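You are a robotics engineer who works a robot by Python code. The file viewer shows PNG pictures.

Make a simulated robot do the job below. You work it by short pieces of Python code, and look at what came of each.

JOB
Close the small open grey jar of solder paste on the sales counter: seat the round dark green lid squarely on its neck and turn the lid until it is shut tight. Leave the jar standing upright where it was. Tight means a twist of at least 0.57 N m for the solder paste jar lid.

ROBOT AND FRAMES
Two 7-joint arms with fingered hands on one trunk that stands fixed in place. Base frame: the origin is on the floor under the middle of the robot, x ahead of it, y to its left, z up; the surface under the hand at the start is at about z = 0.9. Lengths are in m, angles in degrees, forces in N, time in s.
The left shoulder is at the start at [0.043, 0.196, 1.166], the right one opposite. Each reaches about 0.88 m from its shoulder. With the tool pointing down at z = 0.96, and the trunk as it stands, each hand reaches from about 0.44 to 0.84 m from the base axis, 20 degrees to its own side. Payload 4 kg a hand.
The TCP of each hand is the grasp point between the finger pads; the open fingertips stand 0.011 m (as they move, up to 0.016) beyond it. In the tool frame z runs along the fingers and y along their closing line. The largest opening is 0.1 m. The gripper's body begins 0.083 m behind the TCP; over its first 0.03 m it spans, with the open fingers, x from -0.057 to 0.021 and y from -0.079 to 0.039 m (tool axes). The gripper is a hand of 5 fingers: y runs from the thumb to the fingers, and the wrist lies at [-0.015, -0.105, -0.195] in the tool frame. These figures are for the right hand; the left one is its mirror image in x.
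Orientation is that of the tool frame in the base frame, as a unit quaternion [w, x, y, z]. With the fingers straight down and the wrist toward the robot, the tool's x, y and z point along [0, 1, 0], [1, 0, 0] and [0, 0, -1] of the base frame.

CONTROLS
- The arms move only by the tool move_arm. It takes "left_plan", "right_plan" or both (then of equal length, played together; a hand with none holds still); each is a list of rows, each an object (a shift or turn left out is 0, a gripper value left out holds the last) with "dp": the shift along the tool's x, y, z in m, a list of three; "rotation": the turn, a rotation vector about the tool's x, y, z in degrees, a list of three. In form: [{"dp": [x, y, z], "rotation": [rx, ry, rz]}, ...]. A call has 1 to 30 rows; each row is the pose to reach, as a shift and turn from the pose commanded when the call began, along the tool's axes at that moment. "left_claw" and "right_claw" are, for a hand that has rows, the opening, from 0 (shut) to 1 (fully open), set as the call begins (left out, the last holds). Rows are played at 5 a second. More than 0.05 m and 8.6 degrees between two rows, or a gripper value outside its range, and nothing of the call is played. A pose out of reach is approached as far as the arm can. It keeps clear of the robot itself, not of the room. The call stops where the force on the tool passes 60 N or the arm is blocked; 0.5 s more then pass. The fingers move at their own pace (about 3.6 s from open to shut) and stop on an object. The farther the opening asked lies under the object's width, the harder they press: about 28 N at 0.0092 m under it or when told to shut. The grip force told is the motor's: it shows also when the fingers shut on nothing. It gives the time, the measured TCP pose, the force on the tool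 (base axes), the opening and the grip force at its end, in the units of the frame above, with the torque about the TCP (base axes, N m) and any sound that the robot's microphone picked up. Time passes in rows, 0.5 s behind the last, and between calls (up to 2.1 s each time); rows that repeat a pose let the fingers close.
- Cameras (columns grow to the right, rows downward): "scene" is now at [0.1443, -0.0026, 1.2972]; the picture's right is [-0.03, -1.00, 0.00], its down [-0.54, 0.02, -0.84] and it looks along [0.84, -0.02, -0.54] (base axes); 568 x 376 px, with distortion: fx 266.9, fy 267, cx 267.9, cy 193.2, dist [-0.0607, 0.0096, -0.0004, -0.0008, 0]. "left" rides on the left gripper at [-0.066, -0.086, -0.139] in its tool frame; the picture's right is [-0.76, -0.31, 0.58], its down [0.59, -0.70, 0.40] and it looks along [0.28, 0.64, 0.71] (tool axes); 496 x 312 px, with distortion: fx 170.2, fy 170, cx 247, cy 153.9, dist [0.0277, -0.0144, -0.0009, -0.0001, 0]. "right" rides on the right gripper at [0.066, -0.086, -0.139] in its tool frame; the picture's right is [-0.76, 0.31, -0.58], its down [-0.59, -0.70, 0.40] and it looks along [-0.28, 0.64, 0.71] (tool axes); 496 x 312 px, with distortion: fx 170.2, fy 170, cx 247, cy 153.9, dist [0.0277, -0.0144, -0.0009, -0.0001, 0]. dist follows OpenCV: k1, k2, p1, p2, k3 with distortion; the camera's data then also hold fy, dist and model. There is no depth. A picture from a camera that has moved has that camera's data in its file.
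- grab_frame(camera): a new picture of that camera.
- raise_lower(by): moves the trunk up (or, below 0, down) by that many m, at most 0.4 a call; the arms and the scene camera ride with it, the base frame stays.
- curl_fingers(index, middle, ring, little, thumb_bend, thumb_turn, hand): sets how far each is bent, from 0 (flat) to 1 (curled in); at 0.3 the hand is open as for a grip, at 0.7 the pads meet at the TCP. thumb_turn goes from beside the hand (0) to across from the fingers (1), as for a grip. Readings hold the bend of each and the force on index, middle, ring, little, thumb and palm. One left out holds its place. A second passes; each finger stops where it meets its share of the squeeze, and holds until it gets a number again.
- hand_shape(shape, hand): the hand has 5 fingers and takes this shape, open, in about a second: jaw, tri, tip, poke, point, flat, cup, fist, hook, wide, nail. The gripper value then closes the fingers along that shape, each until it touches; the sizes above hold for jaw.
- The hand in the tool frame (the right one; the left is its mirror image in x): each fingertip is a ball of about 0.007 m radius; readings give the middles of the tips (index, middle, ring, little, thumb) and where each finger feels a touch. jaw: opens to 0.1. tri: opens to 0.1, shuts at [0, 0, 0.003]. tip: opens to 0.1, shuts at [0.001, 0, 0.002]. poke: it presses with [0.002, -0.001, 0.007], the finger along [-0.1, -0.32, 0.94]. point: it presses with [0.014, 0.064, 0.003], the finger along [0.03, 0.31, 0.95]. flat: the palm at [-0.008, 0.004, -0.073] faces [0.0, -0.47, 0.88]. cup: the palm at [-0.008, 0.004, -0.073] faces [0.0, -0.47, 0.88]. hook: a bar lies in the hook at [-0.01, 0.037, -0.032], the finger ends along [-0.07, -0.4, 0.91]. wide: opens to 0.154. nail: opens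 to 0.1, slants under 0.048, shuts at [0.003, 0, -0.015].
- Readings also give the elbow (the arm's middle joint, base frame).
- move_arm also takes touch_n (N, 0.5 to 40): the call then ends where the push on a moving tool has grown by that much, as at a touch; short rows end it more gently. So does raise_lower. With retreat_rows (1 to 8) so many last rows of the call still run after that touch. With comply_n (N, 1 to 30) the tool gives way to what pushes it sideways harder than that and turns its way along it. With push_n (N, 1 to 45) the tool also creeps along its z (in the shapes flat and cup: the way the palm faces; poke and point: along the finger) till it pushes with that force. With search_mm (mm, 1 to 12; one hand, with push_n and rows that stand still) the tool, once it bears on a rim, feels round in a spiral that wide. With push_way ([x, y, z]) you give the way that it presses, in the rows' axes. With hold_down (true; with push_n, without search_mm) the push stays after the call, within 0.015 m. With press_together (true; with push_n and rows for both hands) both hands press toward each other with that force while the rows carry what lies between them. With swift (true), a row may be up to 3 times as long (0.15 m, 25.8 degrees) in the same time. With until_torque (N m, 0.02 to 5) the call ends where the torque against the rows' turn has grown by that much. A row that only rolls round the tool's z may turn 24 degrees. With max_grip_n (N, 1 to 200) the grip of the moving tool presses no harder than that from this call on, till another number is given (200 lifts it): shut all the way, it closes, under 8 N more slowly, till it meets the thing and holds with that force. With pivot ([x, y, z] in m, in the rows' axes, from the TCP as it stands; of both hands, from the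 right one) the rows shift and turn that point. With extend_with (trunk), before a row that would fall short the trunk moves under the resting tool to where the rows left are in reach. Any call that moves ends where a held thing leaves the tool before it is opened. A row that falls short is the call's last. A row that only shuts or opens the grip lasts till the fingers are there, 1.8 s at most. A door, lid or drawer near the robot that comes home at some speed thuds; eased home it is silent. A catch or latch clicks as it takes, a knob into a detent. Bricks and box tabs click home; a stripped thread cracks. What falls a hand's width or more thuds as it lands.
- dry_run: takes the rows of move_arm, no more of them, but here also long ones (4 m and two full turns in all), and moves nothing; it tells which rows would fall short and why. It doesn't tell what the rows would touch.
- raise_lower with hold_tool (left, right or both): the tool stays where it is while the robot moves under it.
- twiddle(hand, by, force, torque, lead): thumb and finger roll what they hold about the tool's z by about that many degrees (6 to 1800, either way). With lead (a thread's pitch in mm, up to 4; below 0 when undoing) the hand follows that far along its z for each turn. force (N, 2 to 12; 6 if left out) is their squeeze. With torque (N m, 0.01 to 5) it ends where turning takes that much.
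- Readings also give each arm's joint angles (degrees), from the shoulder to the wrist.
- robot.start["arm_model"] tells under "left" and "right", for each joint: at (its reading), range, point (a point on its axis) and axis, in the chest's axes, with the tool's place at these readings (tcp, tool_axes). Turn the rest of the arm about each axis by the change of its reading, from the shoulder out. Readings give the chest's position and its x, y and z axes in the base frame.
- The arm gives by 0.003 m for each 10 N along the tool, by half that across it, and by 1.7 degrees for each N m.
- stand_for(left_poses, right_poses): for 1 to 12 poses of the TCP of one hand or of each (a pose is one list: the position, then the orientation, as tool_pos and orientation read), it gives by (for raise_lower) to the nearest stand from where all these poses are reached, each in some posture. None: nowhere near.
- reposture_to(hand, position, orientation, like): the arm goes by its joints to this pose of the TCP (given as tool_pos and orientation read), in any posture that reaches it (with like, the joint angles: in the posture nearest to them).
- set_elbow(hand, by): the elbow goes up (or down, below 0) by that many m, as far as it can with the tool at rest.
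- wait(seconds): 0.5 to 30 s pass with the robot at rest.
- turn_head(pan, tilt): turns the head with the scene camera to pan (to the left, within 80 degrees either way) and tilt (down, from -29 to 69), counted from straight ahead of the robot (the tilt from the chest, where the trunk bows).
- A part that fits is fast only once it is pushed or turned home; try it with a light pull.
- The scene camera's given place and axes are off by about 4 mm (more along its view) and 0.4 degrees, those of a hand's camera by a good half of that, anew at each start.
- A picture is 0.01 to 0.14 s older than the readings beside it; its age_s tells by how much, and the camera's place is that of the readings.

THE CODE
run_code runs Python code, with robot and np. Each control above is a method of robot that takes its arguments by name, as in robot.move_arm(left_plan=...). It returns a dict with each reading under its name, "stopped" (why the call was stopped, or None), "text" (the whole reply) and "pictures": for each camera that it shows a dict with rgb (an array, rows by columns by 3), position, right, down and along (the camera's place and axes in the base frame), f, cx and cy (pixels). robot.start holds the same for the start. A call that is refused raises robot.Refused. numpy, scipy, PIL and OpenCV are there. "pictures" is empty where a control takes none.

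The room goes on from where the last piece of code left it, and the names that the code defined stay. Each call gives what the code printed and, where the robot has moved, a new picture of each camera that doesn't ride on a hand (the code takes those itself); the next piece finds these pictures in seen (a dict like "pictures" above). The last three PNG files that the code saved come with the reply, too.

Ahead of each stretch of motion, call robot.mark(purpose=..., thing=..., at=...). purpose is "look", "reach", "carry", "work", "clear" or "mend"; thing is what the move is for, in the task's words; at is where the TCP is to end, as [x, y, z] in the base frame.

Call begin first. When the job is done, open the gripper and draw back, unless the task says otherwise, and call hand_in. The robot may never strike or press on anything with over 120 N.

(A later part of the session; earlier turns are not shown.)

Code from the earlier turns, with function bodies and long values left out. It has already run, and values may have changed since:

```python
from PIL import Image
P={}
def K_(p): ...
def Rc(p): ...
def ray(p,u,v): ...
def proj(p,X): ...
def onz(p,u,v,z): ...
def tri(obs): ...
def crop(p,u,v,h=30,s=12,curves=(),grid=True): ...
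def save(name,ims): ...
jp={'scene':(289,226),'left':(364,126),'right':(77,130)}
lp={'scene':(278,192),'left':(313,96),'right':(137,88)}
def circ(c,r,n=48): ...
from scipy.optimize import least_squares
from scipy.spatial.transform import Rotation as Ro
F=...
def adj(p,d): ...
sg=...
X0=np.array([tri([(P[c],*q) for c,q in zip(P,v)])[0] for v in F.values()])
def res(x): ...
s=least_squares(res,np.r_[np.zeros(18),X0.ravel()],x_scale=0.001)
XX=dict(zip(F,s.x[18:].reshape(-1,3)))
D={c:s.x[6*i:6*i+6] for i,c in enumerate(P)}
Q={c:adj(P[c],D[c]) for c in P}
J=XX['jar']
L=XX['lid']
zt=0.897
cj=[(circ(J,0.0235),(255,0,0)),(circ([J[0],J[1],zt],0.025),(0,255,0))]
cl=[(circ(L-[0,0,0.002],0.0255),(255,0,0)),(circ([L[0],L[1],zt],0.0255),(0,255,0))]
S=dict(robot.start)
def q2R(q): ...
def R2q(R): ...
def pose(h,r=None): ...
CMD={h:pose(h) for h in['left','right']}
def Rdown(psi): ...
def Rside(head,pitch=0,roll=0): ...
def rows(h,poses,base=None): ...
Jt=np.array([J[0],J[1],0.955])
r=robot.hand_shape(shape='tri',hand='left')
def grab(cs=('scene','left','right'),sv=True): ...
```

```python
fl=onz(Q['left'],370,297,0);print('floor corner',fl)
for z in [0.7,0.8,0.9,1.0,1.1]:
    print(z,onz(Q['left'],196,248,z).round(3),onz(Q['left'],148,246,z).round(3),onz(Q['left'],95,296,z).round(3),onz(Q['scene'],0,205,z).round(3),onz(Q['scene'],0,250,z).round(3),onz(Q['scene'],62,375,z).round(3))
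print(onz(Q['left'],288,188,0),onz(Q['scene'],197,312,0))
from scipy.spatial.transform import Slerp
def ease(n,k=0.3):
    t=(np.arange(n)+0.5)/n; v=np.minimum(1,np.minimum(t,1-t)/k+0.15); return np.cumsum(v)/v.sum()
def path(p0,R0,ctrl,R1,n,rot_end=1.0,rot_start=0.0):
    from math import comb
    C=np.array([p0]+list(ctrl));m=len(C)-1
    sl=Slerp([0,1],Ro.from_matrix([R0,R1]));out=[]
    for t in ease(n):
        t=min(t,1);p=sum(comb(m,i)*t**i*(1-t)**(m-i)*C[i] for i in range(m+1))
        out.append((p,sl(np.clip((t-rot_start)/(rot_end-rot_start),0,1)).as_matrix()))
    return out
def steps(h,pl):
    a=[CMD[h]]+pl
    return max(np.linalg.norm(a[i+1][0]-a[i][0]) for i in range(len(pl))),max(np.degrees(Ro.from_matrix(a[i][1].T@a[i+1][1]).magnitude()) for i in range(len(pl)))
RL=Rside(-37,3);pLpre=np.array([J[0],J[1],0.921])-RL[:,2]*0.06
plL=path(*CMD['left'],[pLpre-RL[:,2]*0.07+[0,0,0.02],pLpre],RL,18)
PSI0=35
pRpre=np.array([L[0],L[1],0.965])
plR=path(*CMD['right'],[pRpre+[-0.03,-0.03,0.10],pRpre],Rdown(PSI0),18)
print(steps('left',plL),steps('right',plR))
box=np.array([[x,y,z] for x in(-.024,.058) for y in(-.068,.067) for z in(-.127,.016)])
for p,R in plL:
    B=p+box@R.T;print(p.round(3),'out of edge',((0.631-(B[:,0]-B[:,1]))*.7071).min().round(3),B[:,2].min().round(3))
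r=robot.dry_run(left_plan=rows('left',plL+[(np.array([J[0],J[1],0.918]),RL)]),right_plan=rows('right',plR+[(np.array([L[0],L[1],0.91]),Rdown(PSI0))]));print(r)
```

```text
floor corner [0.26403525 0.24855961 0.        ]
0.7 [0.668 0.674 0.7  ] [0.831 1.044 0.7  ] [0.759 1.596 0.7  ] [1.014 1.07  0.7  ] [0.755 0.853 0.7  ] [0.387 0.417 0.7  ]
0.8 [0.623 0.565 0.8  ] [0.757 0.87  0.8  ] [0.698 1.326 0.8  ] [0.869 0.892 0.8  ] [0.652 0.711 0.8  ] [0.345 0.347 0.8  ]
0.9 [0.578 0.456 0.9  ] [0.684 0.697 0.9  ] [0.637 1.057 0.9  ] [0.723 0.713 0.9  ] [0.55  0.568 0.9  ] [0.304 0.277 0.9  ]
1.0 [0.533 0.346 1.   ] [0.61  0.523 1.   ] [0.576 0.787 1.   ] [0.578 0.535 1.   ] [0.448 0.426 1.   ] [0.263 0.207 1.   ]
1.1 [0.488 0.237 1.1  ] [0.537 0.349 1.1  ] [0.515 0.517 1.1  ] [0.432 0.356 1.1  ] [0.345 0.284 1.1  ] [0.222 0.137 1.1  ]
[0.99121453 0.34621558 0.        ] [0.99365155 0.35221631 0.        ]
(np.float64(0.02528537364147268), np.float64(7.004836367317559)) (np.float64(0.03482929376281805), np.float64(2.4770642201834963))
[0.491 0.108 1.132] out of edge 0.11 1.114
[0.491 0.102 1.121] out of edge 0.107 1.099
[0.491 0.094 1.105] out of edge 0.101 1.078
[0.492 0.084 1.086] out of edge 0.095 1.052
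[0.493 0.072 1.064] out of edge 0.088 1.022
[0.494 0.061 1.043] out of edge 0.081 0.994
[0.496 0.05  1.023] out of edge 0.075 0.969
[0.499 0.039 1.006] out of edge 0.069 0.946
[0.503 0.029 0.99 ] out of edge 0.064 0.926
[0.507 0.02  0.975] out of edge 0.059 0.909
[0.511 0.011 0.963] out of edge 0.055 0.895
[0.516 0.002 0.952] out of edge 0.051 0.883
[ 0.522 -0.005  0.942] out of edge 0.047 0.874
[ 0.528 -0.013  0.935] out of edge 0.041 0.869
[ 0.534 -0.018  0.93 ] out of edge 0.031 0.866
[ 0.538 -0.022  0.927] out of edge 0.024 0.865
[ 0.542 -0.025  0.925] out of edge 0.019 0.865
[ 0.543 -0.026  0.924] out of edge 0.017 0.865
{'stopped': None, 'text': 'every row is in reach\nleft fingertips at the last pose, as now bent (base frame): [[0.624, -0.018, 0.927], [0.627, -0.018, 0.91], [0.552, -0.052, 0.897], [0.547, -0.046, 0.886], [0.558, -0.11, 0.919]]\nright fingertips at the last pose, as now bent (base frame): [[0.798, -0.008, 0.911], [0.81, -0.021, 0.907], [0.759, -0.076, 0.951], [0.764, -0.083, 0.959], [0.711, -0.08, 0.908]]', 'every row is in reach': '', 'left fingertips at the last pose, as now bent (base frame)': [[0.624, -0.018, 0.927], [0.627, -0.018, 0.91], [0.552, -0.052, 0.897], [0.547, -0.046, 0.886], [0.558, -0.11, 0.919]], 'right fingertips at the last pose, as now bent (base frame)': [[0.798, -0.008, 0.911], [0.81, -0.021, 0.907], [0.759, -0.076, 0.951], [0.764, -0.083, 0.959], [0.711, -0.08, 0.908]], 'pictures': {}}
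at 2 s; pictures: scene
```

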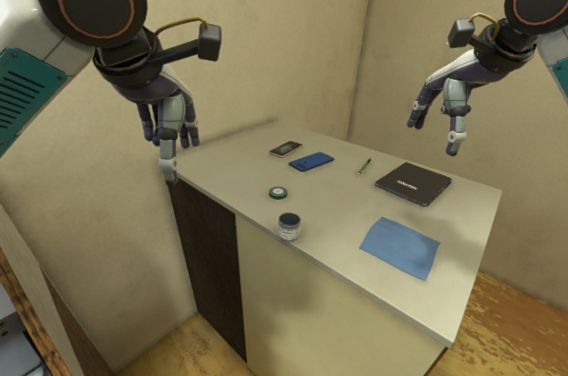

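```python
robot.mark(purpose='look',thing='bench beside the left elbow',at=[float(v) for v in S['left_tool_pos']])
r=robot.turn_head(pan=35,tilt=52);S.update(r)
P2=grab(('scene',));print({k:v for k,v in P2['scene'].items() if k!='rgb'})
```

```text
{'position': array([0.1179, 0.0433, 1.269 ]), 'right': array([ 5.718e-01, -8.204e-01, -8.000e-04]), 'down': array([-0.6475, -0.4507, -0.6145]), 'along': array([ 0.5038,  0.3519, -0.7889]), 'f': 266.9, 'cx': 267.9, 'cy': 193.2, 'fy': 267.0, 'dist': array([-0.0607,  0.0096, -0.0004, -0.0008,  0.    ]), 'model': 'radial', 'age_s': 0.049}
at 3 s; pictures: scene, scene.png
```

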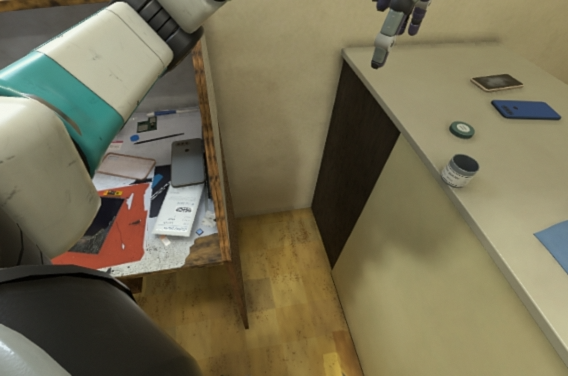

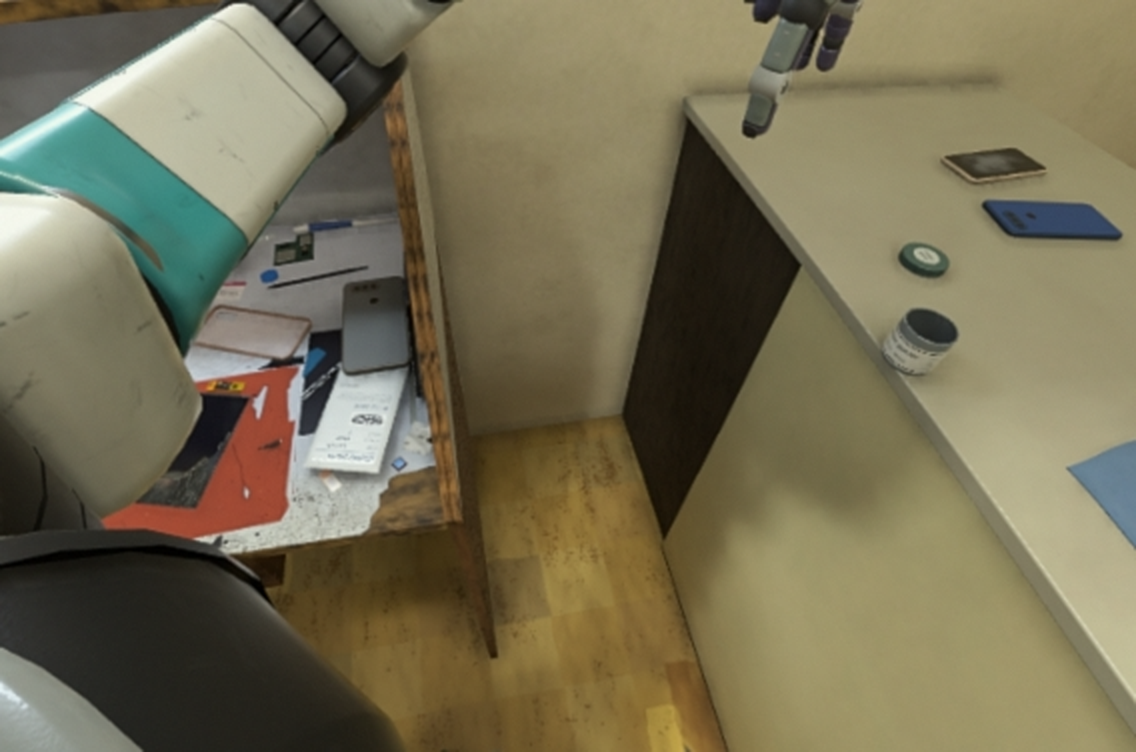

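```python
Q2=adj(P2['scene'],D['scene'])
f2=onz(Q2,248,328,0);print(f2)
def onplane(p,u,v,n,c):
    o,d=ray(p,u,v);n=np.array(n,float);return o+d*(c-n@o)/(n@d)
for c in[0.017]:
  for q in [(231,260),(226,220),(218,170),(208,100),(201,42)]:
    print('s2',onplane(Q2,*q,[1,-1,0],c).round(3))
  for q in [(0,250),(62,375),(0,205),(47,280)]: print('s1',onplane(Q['scene'],*q,[1,-1,0],c).round(3))
  for q in [(196,248),(148,246),(95,296),(275,311)]: print('l',onplane(Q['left'],*q,[1,-1,0],c).round(3))
print(proj(Q2,[J,L]))
AM=robot.start['arm_model']
def chest(r=None):
    r=r or S;return np.array(r['chest position']),np.array(r['chest axes']).T
def fk(h,q,r=None):
    m=AM[h];R=np.eye(3);t=np.zeros(3);pts=[]
    for i in range(7):
        p=np.array(m['point'][i]);a=np.array(m['axis'][i]);pts.append(R@p+t)
        Ri=Ro.from_rotvec(a/np.linalg.norm(a)*np.radians(q[i]-m['at'][i])).as_matrix()
        t=t+R@(p-Ri@p);R=R@Ri
    c,C=chest(r)
    return c+C@(R@np.array(m['tcp'])+t),C@R@np.array(m['tool_axes']).T,c+np.array(pts)@C.T
print(fk('left',S['left_joint angles']))
def ik(h,p,R,q0,ez=None):
    def f(q):
        a,b,pts=fk(h,q);r=[(a-p)*100,Ro.from_matrix(b.T@R).as_rotvec()*20,(q-q0)*1e-3]
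        if ez: r.append([(pts[3][2]-ez)*10])
        return np.concatenate(r)
    return least_squares(f,np.array(q0,float)).x
q=np.array(S['left_joint angles'])
for p,R in plL+[(np.array([J[0],J[1],0.918]),RL)]:
    q=ik('left',p,R,q);print(q.round(0),fk('left',q)[2][3].round(3),fk('left',q)[2][5].round(3))
for ez in [0.85,0.9,0.95,1.0,1.05]:
    q2=ik('left',p,R,q,ez);print(q2.round(0),fk('left',q2)[2][3].round(3))
save('a.png',[crop(Q2,460,170,h=26,s=11,curves=[(circ(J,.0235),(255,0,0)),(circ([J[0],J[1],.9005],.0245),(0,255,0))]),crop(Q2,462,129,h=26,s=11,curves=[(circ(L-[0,0,.001],.0255),(255,0,0)),(circ([L[0],L[1],.9005],.0255),(0,255,0))])])
```

```text
[0.26827063 0.25299351 0.        ]
s2 [0.289 0.272 0.659]
s2 [0.355 0.338 0.697]
s2 [0.407 0.39  0.806]
s2 [0.489 0.472 0.923]
s2 [0.583 0.566 1.001]
s1 [0.46  0.443 0.988]
s1 [0.319 0.302 0.864]
s1 [0.692 0.675 0.921]
s1 [0.66  0.643 0.668]
l [0.652 0.635 0.736]
l [0.662 0.645 0.93 ]
l [0.509 0.492 1.109]
l [0.384 0.367 0.736]
[[465.87043815 161.42835397]
 [463.17001472 126.36401871]]
(array([0.49138422, 0.11125859, 1.13831617]), array([[-0.0018085 ,  1.0000355 , -0.00329631],
       [ 1.00000091,  0.00180686,  0.00112312],
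       [ 0.00109458, -0.00329443, -1.0000334 ]]), array([[0.04473879, 0.12515704, 1.16626637],
       [0.04489477, 0.19605704, 1.16626637],
       [0.12787537, 0.25587913, 1.15412428],
       [0.33741605, 0.37683856, 1.14422422],
       [0.3730791 , 0.30086398, 1.20879429],
       [0.38676043, 0.12589539, 1.33362276],
       [0.41974835, 0.12596028, 1.28964367]]))
[  85.   36.  -48.  120.   61. -114.   66.] [0.336 0.379 1.138] [0.384 0.126 1.325]
[  83.   36.  -48.  123.   59. -112.   69.] [0.333 0.381 1.126] [0.379 0.126 1.311]
[  79.   37.  -48.  125.   56. -110.   73.] [0.328 0.385 1.11 ] [0.373 0.126 1.29 ]
[  75.   38.  -48.  129.   51. -107.   78.] [0.32  0.388 1.09 ] [0.364 0.125 1.263]
[  69.   39.  -49.  132.   44. -103.   84.] [0.31  0.392 1.065] [0.355 0.123 1.23 ]
[ 64.  39. -50. 135.  36. -98.  90.] [0.298 0.393 1.04 ] [0.345 0.12  1.196]
[ 58.  39. -51. 136.  28. -94.  95.] [0.285 0.392 1.015] [0.337 0.115 1.163]
[ 53.  38. -53. 137.  18. -90. 101.] [0.27  0.389 0.991] [0.33  0.109 1.131]
[ 48.  37. -54. 137.   9. -86. 107.] [0.255 0.384 0.968] [0.324 0.102 1.099]
[ 43.  36. -56. 135.  -1. -82. 113.] [0.24  0.376 0.946] [0.319 0.093 1.068]
[ 38.  34. -57. 133. -10. -78. 119.] [0.224 0.366 0.926] [0.315 0.083 1.039]
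[ 34.  31. -57. 130. -19. -75. 126.] [0.21  0.353 0.908] [0.313 0.07  1.011]
[ 30.  29. -58. 126. -28. -71. 134.] [0.197 0.338 0.892] [0.313 0.057 0.985]
[ 28.  26. -58. 122. -36. -69. 141.] [0.186 0.321 0.878] [0.315 0.042 0.961]
[ 26.  23. -58. 119. -43. -67. 148.] [0.179 0.306 0.869] [0.317 0.03  0.944]
[ 25.  21. -57. 116. -47. -66. 153.] [0.175 0.294 0.863] [0.32  0.019 0.932]
[ 24.  19. -57. 114. -50. -66. 157.] [0.173 0.285 0.859] [0.322 0.012 0.924]
[ 24.  18. -57. 113. -52. -65. 159.] [0.172 0.28  0.857] [0.324 0.007 0.919]
[ 30.  11. -57. 100. -52. -62. 161.] [0.205 0.238 0.864] [ 0.372 -0.029  0.913]
[ 24.   8. -50. 100. -55. -57. 157.] [0.18  0.218 0.85 ]
[ 41.  17. -71. 100. -46. -72. 170.] [0.252 0.266 0.9  ]
[ 54.  19. -86. 100. -38. -81. 181.] [0.3   0.279 0.95 ]
[  66.   18. -101.  100.  -29.  -88.  191.] [0.336 0.276 1.   ]
[  76.   15. -114.  100.  -20.  -93.  202.] [0.363 0.259 1.05 ]
at 3 s; pictures: a.png
```

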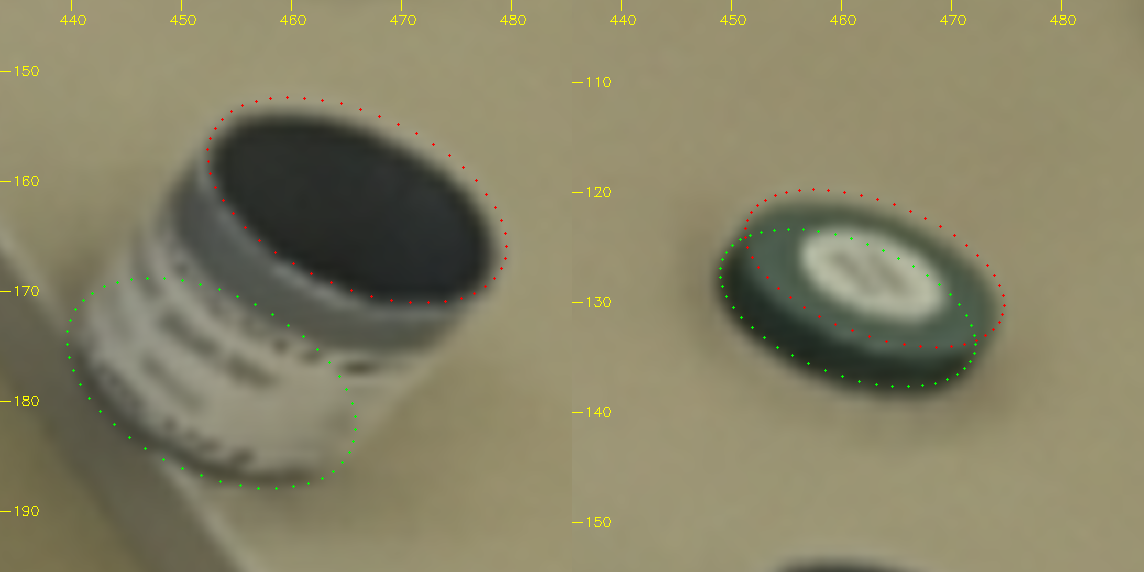

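```python
save('a.png',[crop(P['left'],110,285,h=40,s=7),crop(P2['scene'],215,240,h=40,s=7),crop(P2['scene'],205,80,h=40,s=7)])
def plane(p,a,b):
    o,d1=ray(p,*a);_,d2=ray(p,*b);n=np.cross(d1,d2);n/=np.linalg.norm(n);return n,n@o
n,c=plane(Q['left'],(96,294),(122,311))
for q in [(201,50),(213,140),(230,258)]: print('top',onplane(Q2,*q,n,c).round(3))
for q in [(0,250),(62,375)]: print('top s1',onplane(Q['scene'],*q,n,c).round(3))
n,c=plane(Q['left'],(196,248),(275,311))
for q in [(212,90),(222,160),(231,258)]: print('low',onplane(Q2,*q,n,c).round(3))
for q in [(47,282),(83,375)]: print('low s1',onplane(Q['scene'],*q,n,c).round(3))
```

```text
top [0.446 0.416 1.067]
top [0.338 0.304 0.99 ]
top [0.221 0.182 0.907]
top s1 [0.405 0.366 1.042]
top s1 [0.282 0.239 0.954]
low [0.762 0.754 0.722]
low [0.473 0.444 0.754]
low [0.267 0.24  0.75 ]
low s1 [0.578 0.544 0.761]
low s1 [0.367 0.341 0.749]
at 3 s; pictures: a.png
```

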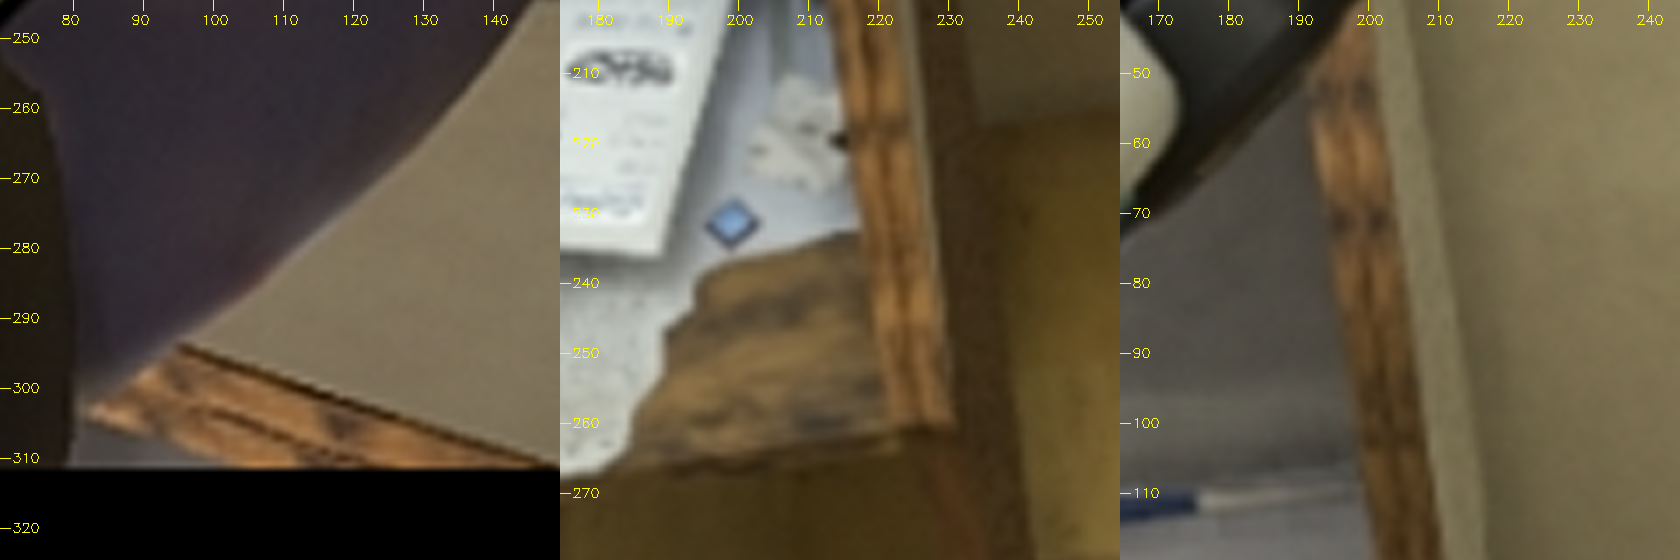

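```python
n,c=plane(Q['left'],(95,293.8),(147,311))
for q in [(201.5,50),(207.5,100),(224,210),(230.5,260)]: print('top',onplane(Q2,*q,n,c).round(3))
for q in [(0,250),(62,375)]: print('top s1',onplane(Q['scene'],*q,n,c).round(3))
A_=np.array([0.262,0.238,0.775]);B_=np.array([0.62,0.60,1.15])
def segd(a,b):
    t=np.linspace(0,1,40)[:,None];X=a+(b-a)*t;Y=A_+(B_-A_)*t
    return np.linalg.norm(X[:,None]-Y[None],axis=2).min()
for ez in [None,'hi']:
  q=np.array(S['left_joint angles'])
  for i,(p,R) in enumerate(plL+[(np.array([J[0],J[1],0.918]),RL)]):
    q=ik('left',p,R,q,None if ez is None else max(1.14-0.012*i,0.95));pt=fk('left',q)[2];print(q.round(0),pt[3].round(3),round(min(segd(pt[1],pt[3]),segd(pt[3],pt[5])),3))
```

```text
top [0.467 0.438 1.054]
top [0.421 0.394 0.987]
top [0.312 0.284 0.838]
top [0.259 0.234 0.762]
top s1 [0.438 0.412 1.01 ]
top s1 [0.327 0.316 0.844]
[  85.   36.  -48.  120.   61. -114.   66.] [0.336 0.379 1.138] 0.207
[  83.   36.  -48.  123.   59. -112.   69.] [0.333 0.381 1.126] 0.2
[  79.   37.  -48.  125.   56. -110.   73.] [0.328 0.385 1.11 ] 0.189
[  75.   38.  -48.  129.   51. -107.   78.] [0.32  0.388 1.09 ] 0.178
[  69.   39.  -49.  132.   44. -103.   84.] [0.31  0.392 1.065] 0.166
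[ 64.  39. -50. 135.  36. -98.  90.] [0.298 0.393 1.04 ] 0.157
[ 58.  39. -51. 136.  28. -94.  95.] [0.285 0.392 1.015] 0.151
[ 53.  38. -53. 137.  18. -90. 101.] [0.27  0.389 0.991] 0.147
[ 48.  37. -54. 137.   9. -86. 107.] [0.255 0.384 0.968] 0.143
[ 43.  36. -56. 135.  -1. -82. 113.] [0.24  0.376 0.946] 0.138
[ 38.  34. -57. 133. -10. -78. 119.] [0.224 0.366 0.926] 0.134
[ 34.  31. -57. 130. -19. -75. 126.] [0.21  0.353 0.908] 0.129
[ 30.  29. -58. 126. -28. -71. 134.] [0.197 0.338 0.892] 0.124
[ 28.  26. -58. 122. -36. -69. 141.] [0.186 0.321 0.878] 0.119
[ 26.  23. -58. 119. -43. -67. 148.] [0.179 0.306 0.869] 0.116
[ 25.  21. -57. 116. -47. -66. 153.] [0.175 0.294 0.863] 0.113
[ 24.  19. -57. 114. -50. -66. 157.] [0.173 0.285 0.859] 0.112
[ 24.  18. -57. 113. -52. -65. 159.] [0.172 0.28  0.857] 0.112
[ 30.  11. -57. 100. -52. -62. 161.] [0.205 0.238 0.864] 0.103
[  85.   36.  -49.  120.   61. -114.   66.] [0.335 0.38  1.14 ] 0.209
[  83.   37.  -48.  123.   59. -112.   69.] [0.332 0.382 1.128] 0.201
[  80.   38.  -49.  125.   57. -109.   73.] [0.326 0.388 1.116] 0.194
[  78.   40.  -51.  129.   53. -104.   80.] [0.318 0.397 1.104] 0.189
[ 75.  42. -55. 132.  47. -98.  88.] [0.308 0.406 1.092] 0.186
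[ 72.  43. -59. 135.  40. -93.  96.] [0.299 0.413 1.08 ] 0.184
[ 70.  44. -64. 136.  31. -89. 105.] [0.292 0.416 1.068] 0.181
[ 68.  44. -69. 137.  22. -86. 114.] [0.286 0.416 1.056] 0.177
[ 65.  44. -74. 137.  12. -83. 123.] [0.283 0.413 1.044] 0.171
[ 64.  43. -78. 135.   2. -82. 132.] [0.282 0.407 1.032] 0.163
[ 62.  41. -82. 133.  -7. -82. 141.] [0.282 0.399 1.02 ] 0.154
[ 60.  39. -86. 130. -15. -82. 150.] [0.284 0.387 1.008] 0.144
[ 59.  36. -88. 126. -22. -83. 159.] [0.286 0.374 0.996] 0.134
[ 58.  33. -90. 122. -28. -84. 167.] [0.288 0.359 0.984] 0.124
[ 56.  31. -91. 119. -33. -85. 172.] [0.287 0.345 0.972] 0.117
[ 54.  29. -89. 116. -36. -86. 176.] [0.284 0.334 0.96 ] 0.111
[ 52.  27. -88. 114. -39. -86. 178.] [0.28  0.326 0.95 ] 0.108
[ 52.  26. -89. 113. -40. -86. 180.] [0.282 0.321 0.95 ] 0.107
[ 54.  19. -87. 100. -38. -81. 181.] [0.3   0.279 0.95 ] 0.108
at 3 s; pictures: none, as the robot has not moved
```

```python
A_=np.array([0.259,0.234,0.762]);B_=A_+(np.array([0.467,0.438,1.054])-A_)*1.3
sh=fk('left',S['left_joint angles'])[2];l1=np.linalg.norm(sh[3]-sh[1]);l2=np.linalg.norm(sh[5]-sh[3]);sh=sh[1];print(l1,l2)
def elb(p,R,ang):
    w=p+R@np.array([0.015,-.105,-.195]);d=w-sh;n=np.linalg.norm(d);d/=n
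    a=(l1**2-l2**2+n*n)/(2*n);rr=np.sqrt(l1**2-a*a);o=np.cross([0,0,1],d);o/=np.linalg.norm(o);dn=np.cross(o,d)
    dn*=-np.sign(dn[2]);e=sh+a*d+rr*(np.cos(np.radians(ang))*o+np.sin(np.radians(ang))*dn)
    return e,round(min(segd(sh,e),segd(e,w)),3)
for hd in[-37,-25,-15]:
  for pit in[3,8]:
    R=Rside(hd,pit)
    for back in[0.06,0]:
        p=np.array([J[0],J[1],.918])-R[:,2]*back
        print(hd,pit,back,[float(elb(p,R,a)[1]) for a in range(0,70,10)])
RL=Rside(-22,5);pLpre=np.array([J[0],J[1],0.921])-RL[:,2]*0.06
plL=path(*CMD['left'],[pLpre-RL[:,2]*0.06+[0,-0.02,0.13],pLpre-RL[:,2]*0.05+[0,0,0.01],pLpre],RL,18,rot_end=0.92)
print(steps('left',plL))
for p,R in plL:
    B=p+box@R.T;print(p.round(3),((0.631-(B[:,0]-B[:,1]))*.7071).min().round(3),[float(elb(p,R,a)[1]) for a in range(0,70,10)])
r=robot.dry_run(left_plan=rows('left',plL+[(np.array([J[0],J[1],0.918]),RL)]),right_plan=rows('right',plR+[(np.array([L[0],L[1],0.91]),Rdown(PSI0))]));print(r['text'])
```

```text
0.34458164815704245 0.31824385271357364
-37 3 0.06 [0.112, 0.095, 0.09, 0.092, 0.097, 0.106, 0.118]
-37 3 0 [0.132, 0.109, 0.093, 0.087, 0.089, 0.096, 0.108]
-37 8 0.06 [0.117, 0.098, 0.09, 0.092, 0.097, 0.106, 0.118]
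-37 8 0 [0.135, 0.111, 0.095, 0.087, 0.088, 0.095, 0.107]
-25 3 0.06 [0.148, 0.119, 0.099, 0.089, 0.09, 0.099, 0.114]
-25 3 0 [0.166, 0.14, 0.119, 0.106, 0.101, 0.104, 0.114]
-25 8 0.06 [0.152, 0.123, 0.101, 0.09, 0.089, 0.097, 0.111]
-25 8 0 [0.169, 0.142, 0.121, 0.107, 0.102, 0.104, 0.114]
-15 3 0.06 [0.186, 0.156, 0.132, 0.115, 0.106, 0.108, 0.117]
-15 3 0 [0.197, 0.171, 0.151, 0.136, 0.127, 0.126, 0.132]
-15 8 0.06 [0.19, 0.16, 0.135, 0.117, 0.108, 0.108, 0.117]
-15 8 0 [0.2, 0.174, 0.153, 0.137, 0.129, 0.127, 0.133]
(np.float64(0.02704631236524981), np.float64(8.045238358375421))
[0.491 0.103 1.134] 0.108 [0.264, 0.224, 0.189, 0.159, 0.14, 0.133, 0.142]
[0.49  0.091 1.127] 0.1 [0.257, 0.218, 0.182, 0.154, 0.135, 0.13, 0.14]
[0.489 0.074 1.116] 0.09 [0.247, 0.208, 0.173, 0.146, 0.129, 0.125, 0.136]
[0.488 0.055 1.102] 0.079 [0.233, 0.195, 0.162, 0.136, 0.121, 0.118, 0.13]
[0.487 0.036 1.084] 0.069 [0.217, 0.18, 0.148, 0.124, 0.11, 0.109, 0.12]
[0.487 0.019 1.065] 0.061 [0.2, 0.165, 0.136, 0.114, 0.101, 0.099, 0.109]
[0.488 0.006 1.046] 0.056 [0.184, 0.151, 0.124, 0.105, 0.093, 0.091, 0.099]
[ 0.49  -0.005  1.027] 0.053 [0.17, 0.139, 0.115, 0.098, 0.088, 0.087, 0.094]
[ 0.492 -0.013  1.009] 0.052 [0.159, 0.129, 0.107, 0.093, 0.087, 0.088, 0.096]
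[ 0.495 -0.019  0.992] 0.053 [0.15, 0.121, 0.101, 0.09, 0.087, 0.091, 0.102]
[ 0.5   -0.024  0.976] 0.046 [0.146, 0.117, 0.097, 0.088, 0.088, 0.096, 0.108]
[ 0.505 -0.028  0.961] 0.035 [0.144, 0.115, 0.095, 0.087, 0.089, 0.098, 0.112]
[ 0.511 -0.031  0.949] 0.025 [0.147, 0.117, 0.096, 0.087, 0.088, 0.098, 0.114]
[ 0.518 -0.033  0.939] 0.015 [0.152, 0.122, 0.1, 0.088, 0.088, 0.098, 0.113]
[ 0.524 -0.036  0.933] 0.007 [0.159, 0.128, 0.105, 0.092, 0.09, 0.098, 0.112]
[ 0.53  -0.037  0.929] 0.002 [0.16, 0.13, 0.107, 0.094, 0.091, 0.098, 0.112]
[ 0.534 -0.039  0.927] -0.002 [0.161, 0.131, 0.108, 0.095, 0.091, 0.098, 0.112]
[ 0.536 -0.04   0.926] -0.004 [0.161, 0.131, 0.109, 0.095, 0.092, 0.098, 0.112]
every row is in reach
left fingertips at the last pose, as now bent (base frame): [[0.611, -0.011, 0.927], [0.614, -0.01, 0.91], [0.544, -0.061, 0.898], [0.537, -0.057, 0.889], [0.571, -0.117, 0.918]]
right fingertips at the last pose, as now bent (base frame): [[0.798, -0.008, 0.911], [0.81, -0.021, 0.907], [0.759, -0.076, 0.951], [0.764, -0.083, 0.959], [0.711, -0.08, 0.908]]
at 3 s; pictures: scene
```

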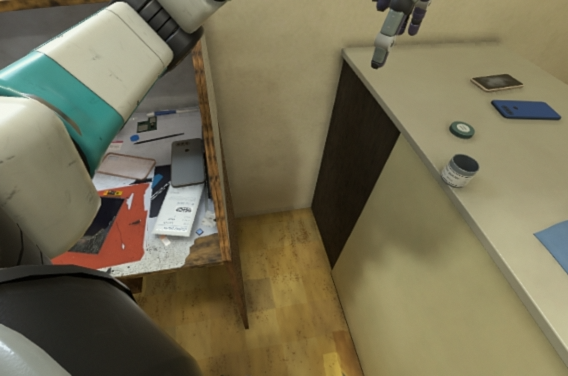

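```python
RL=Rside(-20,5);nout=np.array([-.7071,.7071,0]);pLpre=np.array([J[0],J[1],0.945])+nout*0.015-RL[:,2]*0.02
plL=path(*CMD['left'],[[0.53,-0.03,1.12],pLpre+[-0.025,-0.01,0.08],pLpre],RL,19,rot_end=0.9)
print(steps('left',plL))
for p,R in plL:
    T=p+np.array(S['left_fingertips'])@R.T
    print(p.round(3),((0.631-(T[:,0]-T[:,1]))*.7071).round(3),np.linalg.norm(T[:,:2]-J[:2],axis=1).min().round(3),min(float(elb(p,R,a)[1]) for a in range(0,70,10)))
print(robot.dry_run(left_plan=rows('left',plL+[(np.array([J[0],J[1],0.918]),RL)]))['text'])
```

```text
(np.float64(0.021972620601538224), np.float64(7.884734946880752))
[0.493 0.104 1.137] [0.126 0.138 0.201 0.208 0.212] 0.165 0.135
[0.496 0.093 1.136] [0.117 0.129 0.193 0.2   0.2  ] 0.155 0.135
[0.501 0.078 1.132] [0.106 0.118 0.182 0.19  0.184] 0.142 0.134
[0.506 0.06  1.127] [0.092 0.104 0.169 0.178 0.165] 0.127 0.132
[0.511 0.04  1.119] [0.078 0.09  0.155 0.165 0.142] 0.111 0.128
[0.516 0.022 1.11 ] [0.066 0.078 0.141 0.152 0.12 ] 0.097 0.122
[0.521 0.006 1.099] [0.057 0.068 0.128 0.14  0.1  ] 0.086 0.116
[ 0.526 -0.008  1.086] [0.05  0.06  0.117 0.129 0.082] 0.078 0.109
[ 0.53  -0.019  1.073] [0.045 0.054 0.106 0.119 0.065] 0.072 0.104
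[ 0.534 -0.028  1.058] [0.041 0.049 0.097 0.109 0.05 ] 0.068 0.099
[ 0.537 -0.035  1.043] [0.04  0.046 0.088 0.1   0.036] 0.065 0.096
[ 0.541 -0.04   1.028] [0.039 0.044 0.079 0.091 0.024] 0.065 0.094
[ 0.545 -0.044  1.011] [0.04  0.043 0.071 0.082 0.014] 0.065 0.094
[ 0.549 -0.046  0.995] [0.041 0.043 0.063 0.073 0.005] 0.067 0.096
[ 0.553 -0.047  0.98 ] [ 0.043  0.043  0.056  0.065 -0.003] 0.068 0.1
[ 0.556 -0.047  0.967] [ 0.043  0.042  0.052  0.06  -0.007] 0.066 0.102
[ 0.559 -0.046  0.957] [ 0.042  0.04   0.05   0.058 -0.008] 0.064 0.101
[ 0.561 -0.045  0.951] [ 0.041  0.04   0.049  0.057 -0.009] 0.062 0.1
[ 0.562 -0.045  0.947] [ 0.04   0.039  0.049  0.057 -0.01 ] 0.061 0.1
every row is in reach
left fingertips at the last pose, as now bent (base frame): [[0.61, -0.01, 0.927], [0.613, -0.009, 0.91], [0.544, -0.063, 0.898], [0.537, -0.059, 0.889], [0.573, -0.117, 0.918]]
at 3 s; pictures: scene
```

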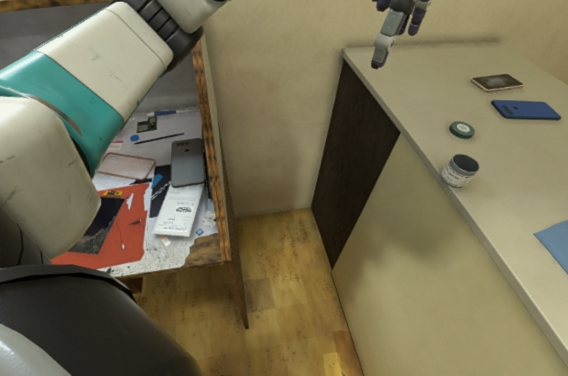

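```python
def brief(r,hs=('left','right')):
    print('t',r.get('time_s'),'stopped:',r['stopped'])
    for ln in r['text'].split('\n'):
        if ln.startswith(('left_','right_')):
            if ln.startswith(hs): print(' ',ln)
        elif not ln.startswith(('time_s','trunk travel','chest axes','head pan')): print(' ',ln)
def go(h,pl,claw=None,show=None,**kw):
    a={h+'_plan':rows(h,pl)}
    if claw is not None:a[h+'_claw']=claw
    r=robot.move_arm(**a,**kw);S.update(r)
    CMD[h]=(np.array(pl[-1][0]),pl[-1][1]) if (r['stopped'] is None and 'push_n' not in kw and 'comply_n' not in kw) else pose(h)
    brief(r,show or (h,));return r
robot.mark(purpose='reach',thing='grey jar of solder paste',at=[float(J[0]),float(J[1]),0.918])
r=go('left',plL,claw=0.85)
P3=grab()
```

```text
t 7.6 stopped: None
  left_tool_pos: [0.559, -0.0466, 0.9478]
  left_orientation: [0.666, 0.13, 0.725, -0.118]
  left_contact_force: [-0.1, -0.8, 0.5]
  left_ft_torque: [-0.02, 0.01, 0.03]
  left_finger_gap: 0.0855
  left_gripper_force: 0.0
  left_shape: tri
  left_bend: [0.36, 0.36, 0.94, 0.95, 0.36, 0.98]
  left_finger forces: [0.0, 0.0, 0.1, 0.0, 0.0, 0.0]
  left_fingertips: [[-0.0078, 0.0492, 0.0024], [0.0096, 0.0501, 0.0037], [0.0243, -0.0167, -0.0406], [0.0342, -0.0159, -0.0484], [0.0006, -0.0503, 0.0032]]
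  left_joint angles: [40.5, 9.3, -71.1, 103.0, -49.1, -95.2, 163.1]
  left_elbow: [0.2552, 0.2221, 0.8942]
  left joints allow a turn about the tool's z of: [360.0, -60.0]
  chest position: [0.0226, -0.0004, 1.1676]
at 8 s; pictures: scene, scene.png, left.png, right.png
```

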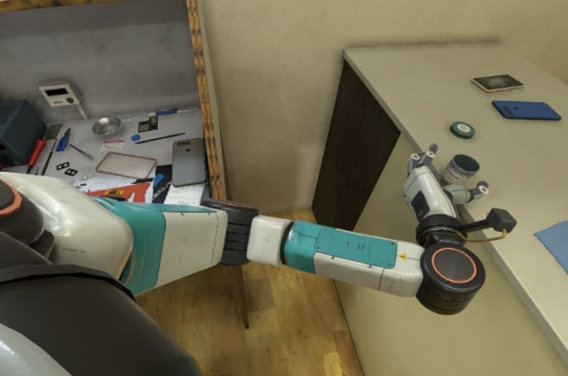

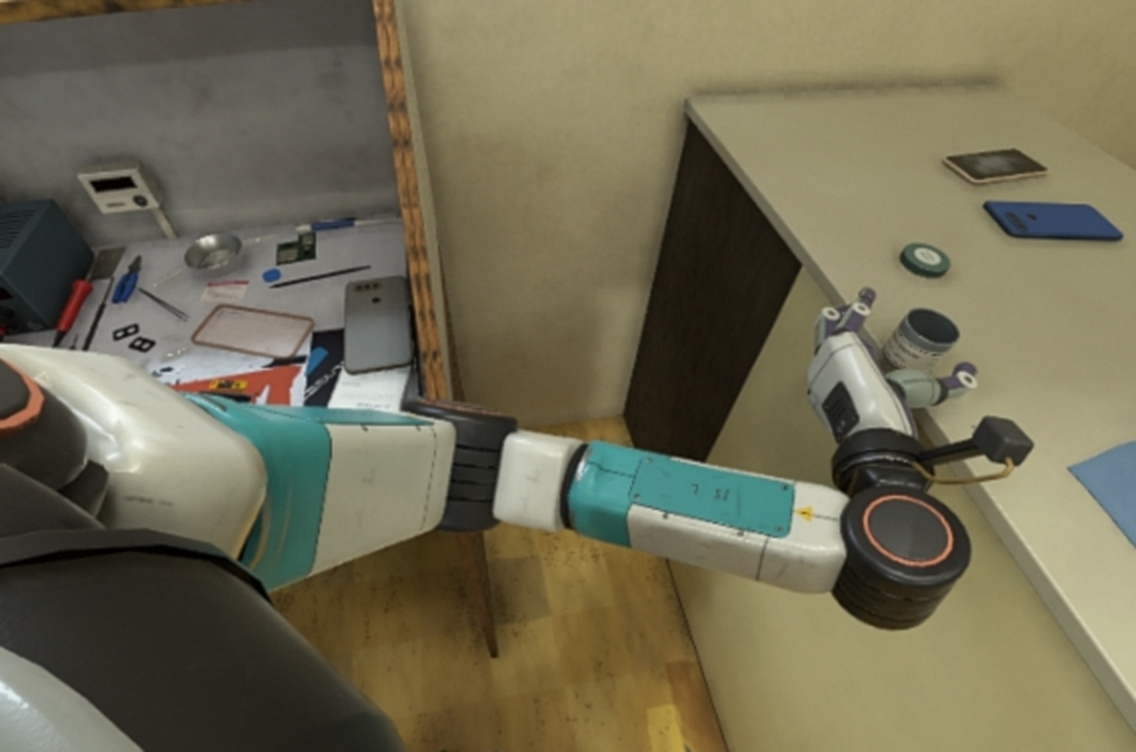

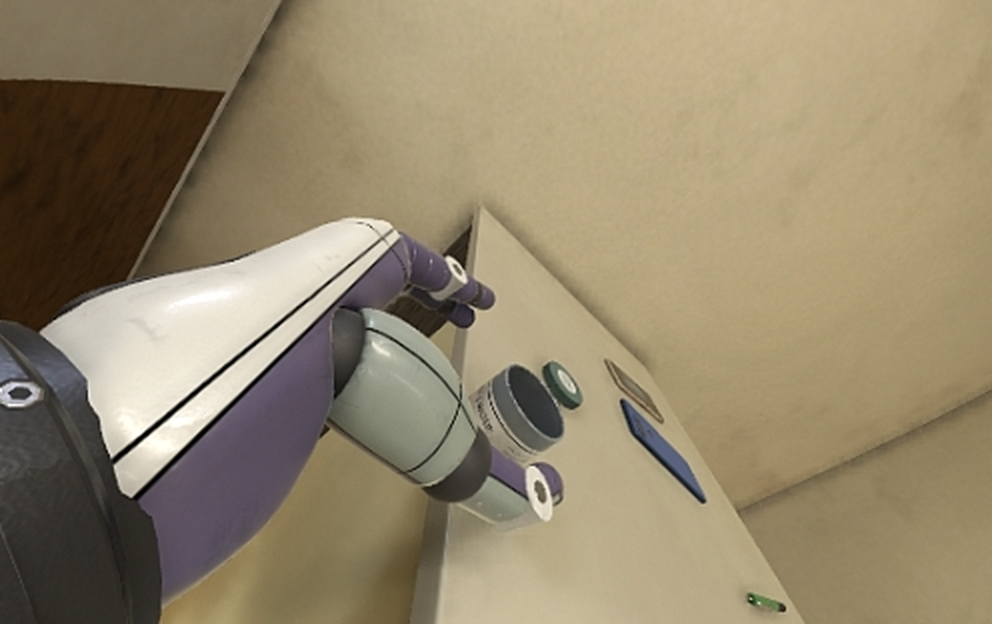

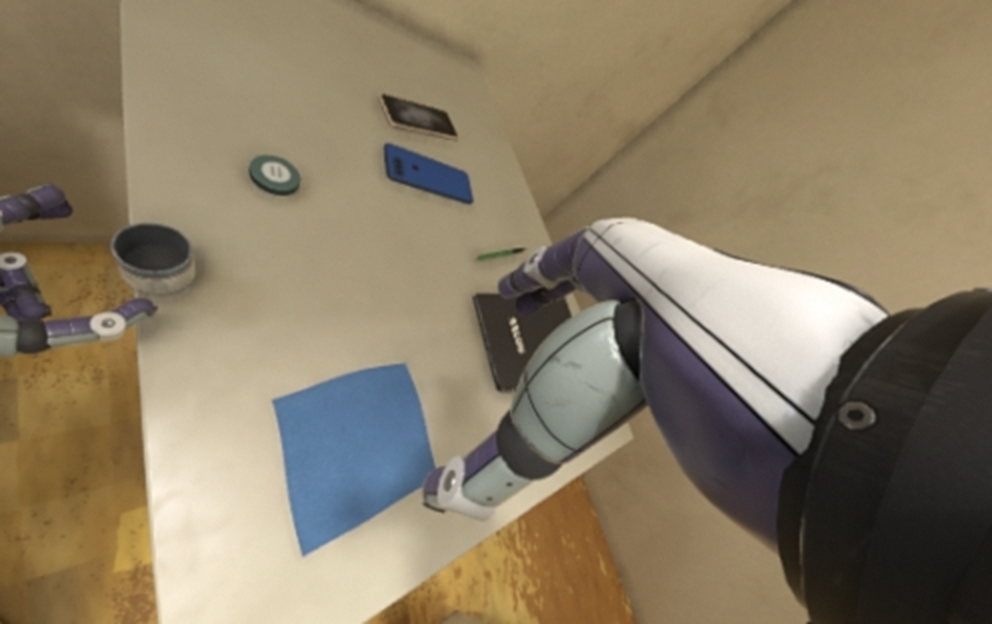

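```python
def tips(h,r=None):
    r=r or S;p,R=pose(h,r);return p+np.array(r[h+'_fingertips'])@R.T
def ball(p,X,rad=0.007,n=20):
    d=X-np.array(p['position']);d/=np.linalg.norm(d);a=np.cross(d,[0.3,0.2,1]);a/=np.linalg.norm(a);b=np.cross(d,a)
    t=np.linspace(0,2*np.pi,n,endpoint=False)[:,None];return X+rad*(np.cos(t)*a+np.sin(t)*b)
S3=dict(S)
Q3={c:adj(P3[c],D[c]) for c in P3}
def ov(p,h):return [(circ(J,.0235),(255,0,0)),(circ([J[0],J[1],.9005],.0245),(0,255,0)),(circ(L-[0,0,.001],.0255),(255,0,0))]+[(ball(p,X),(0,255,255)) for X in tips(h)]
save('a.png',[crop(Q3['left'],257,200,h=62,s=7,curves=ov(Q3['left'],'left')),crop(Q3['left'],262,203,h=31,s=14)])
save('b.png',[crop(Q3['right'],50,135,h=50,s=8,curves=ov(Q3['right'],'left')),crop(Q3['scene'],452,165,h=50,s=8,curves=ov(Q3['scene'],'left'))])
```

```text
at 8 s; pictures: a.png, b.png
```

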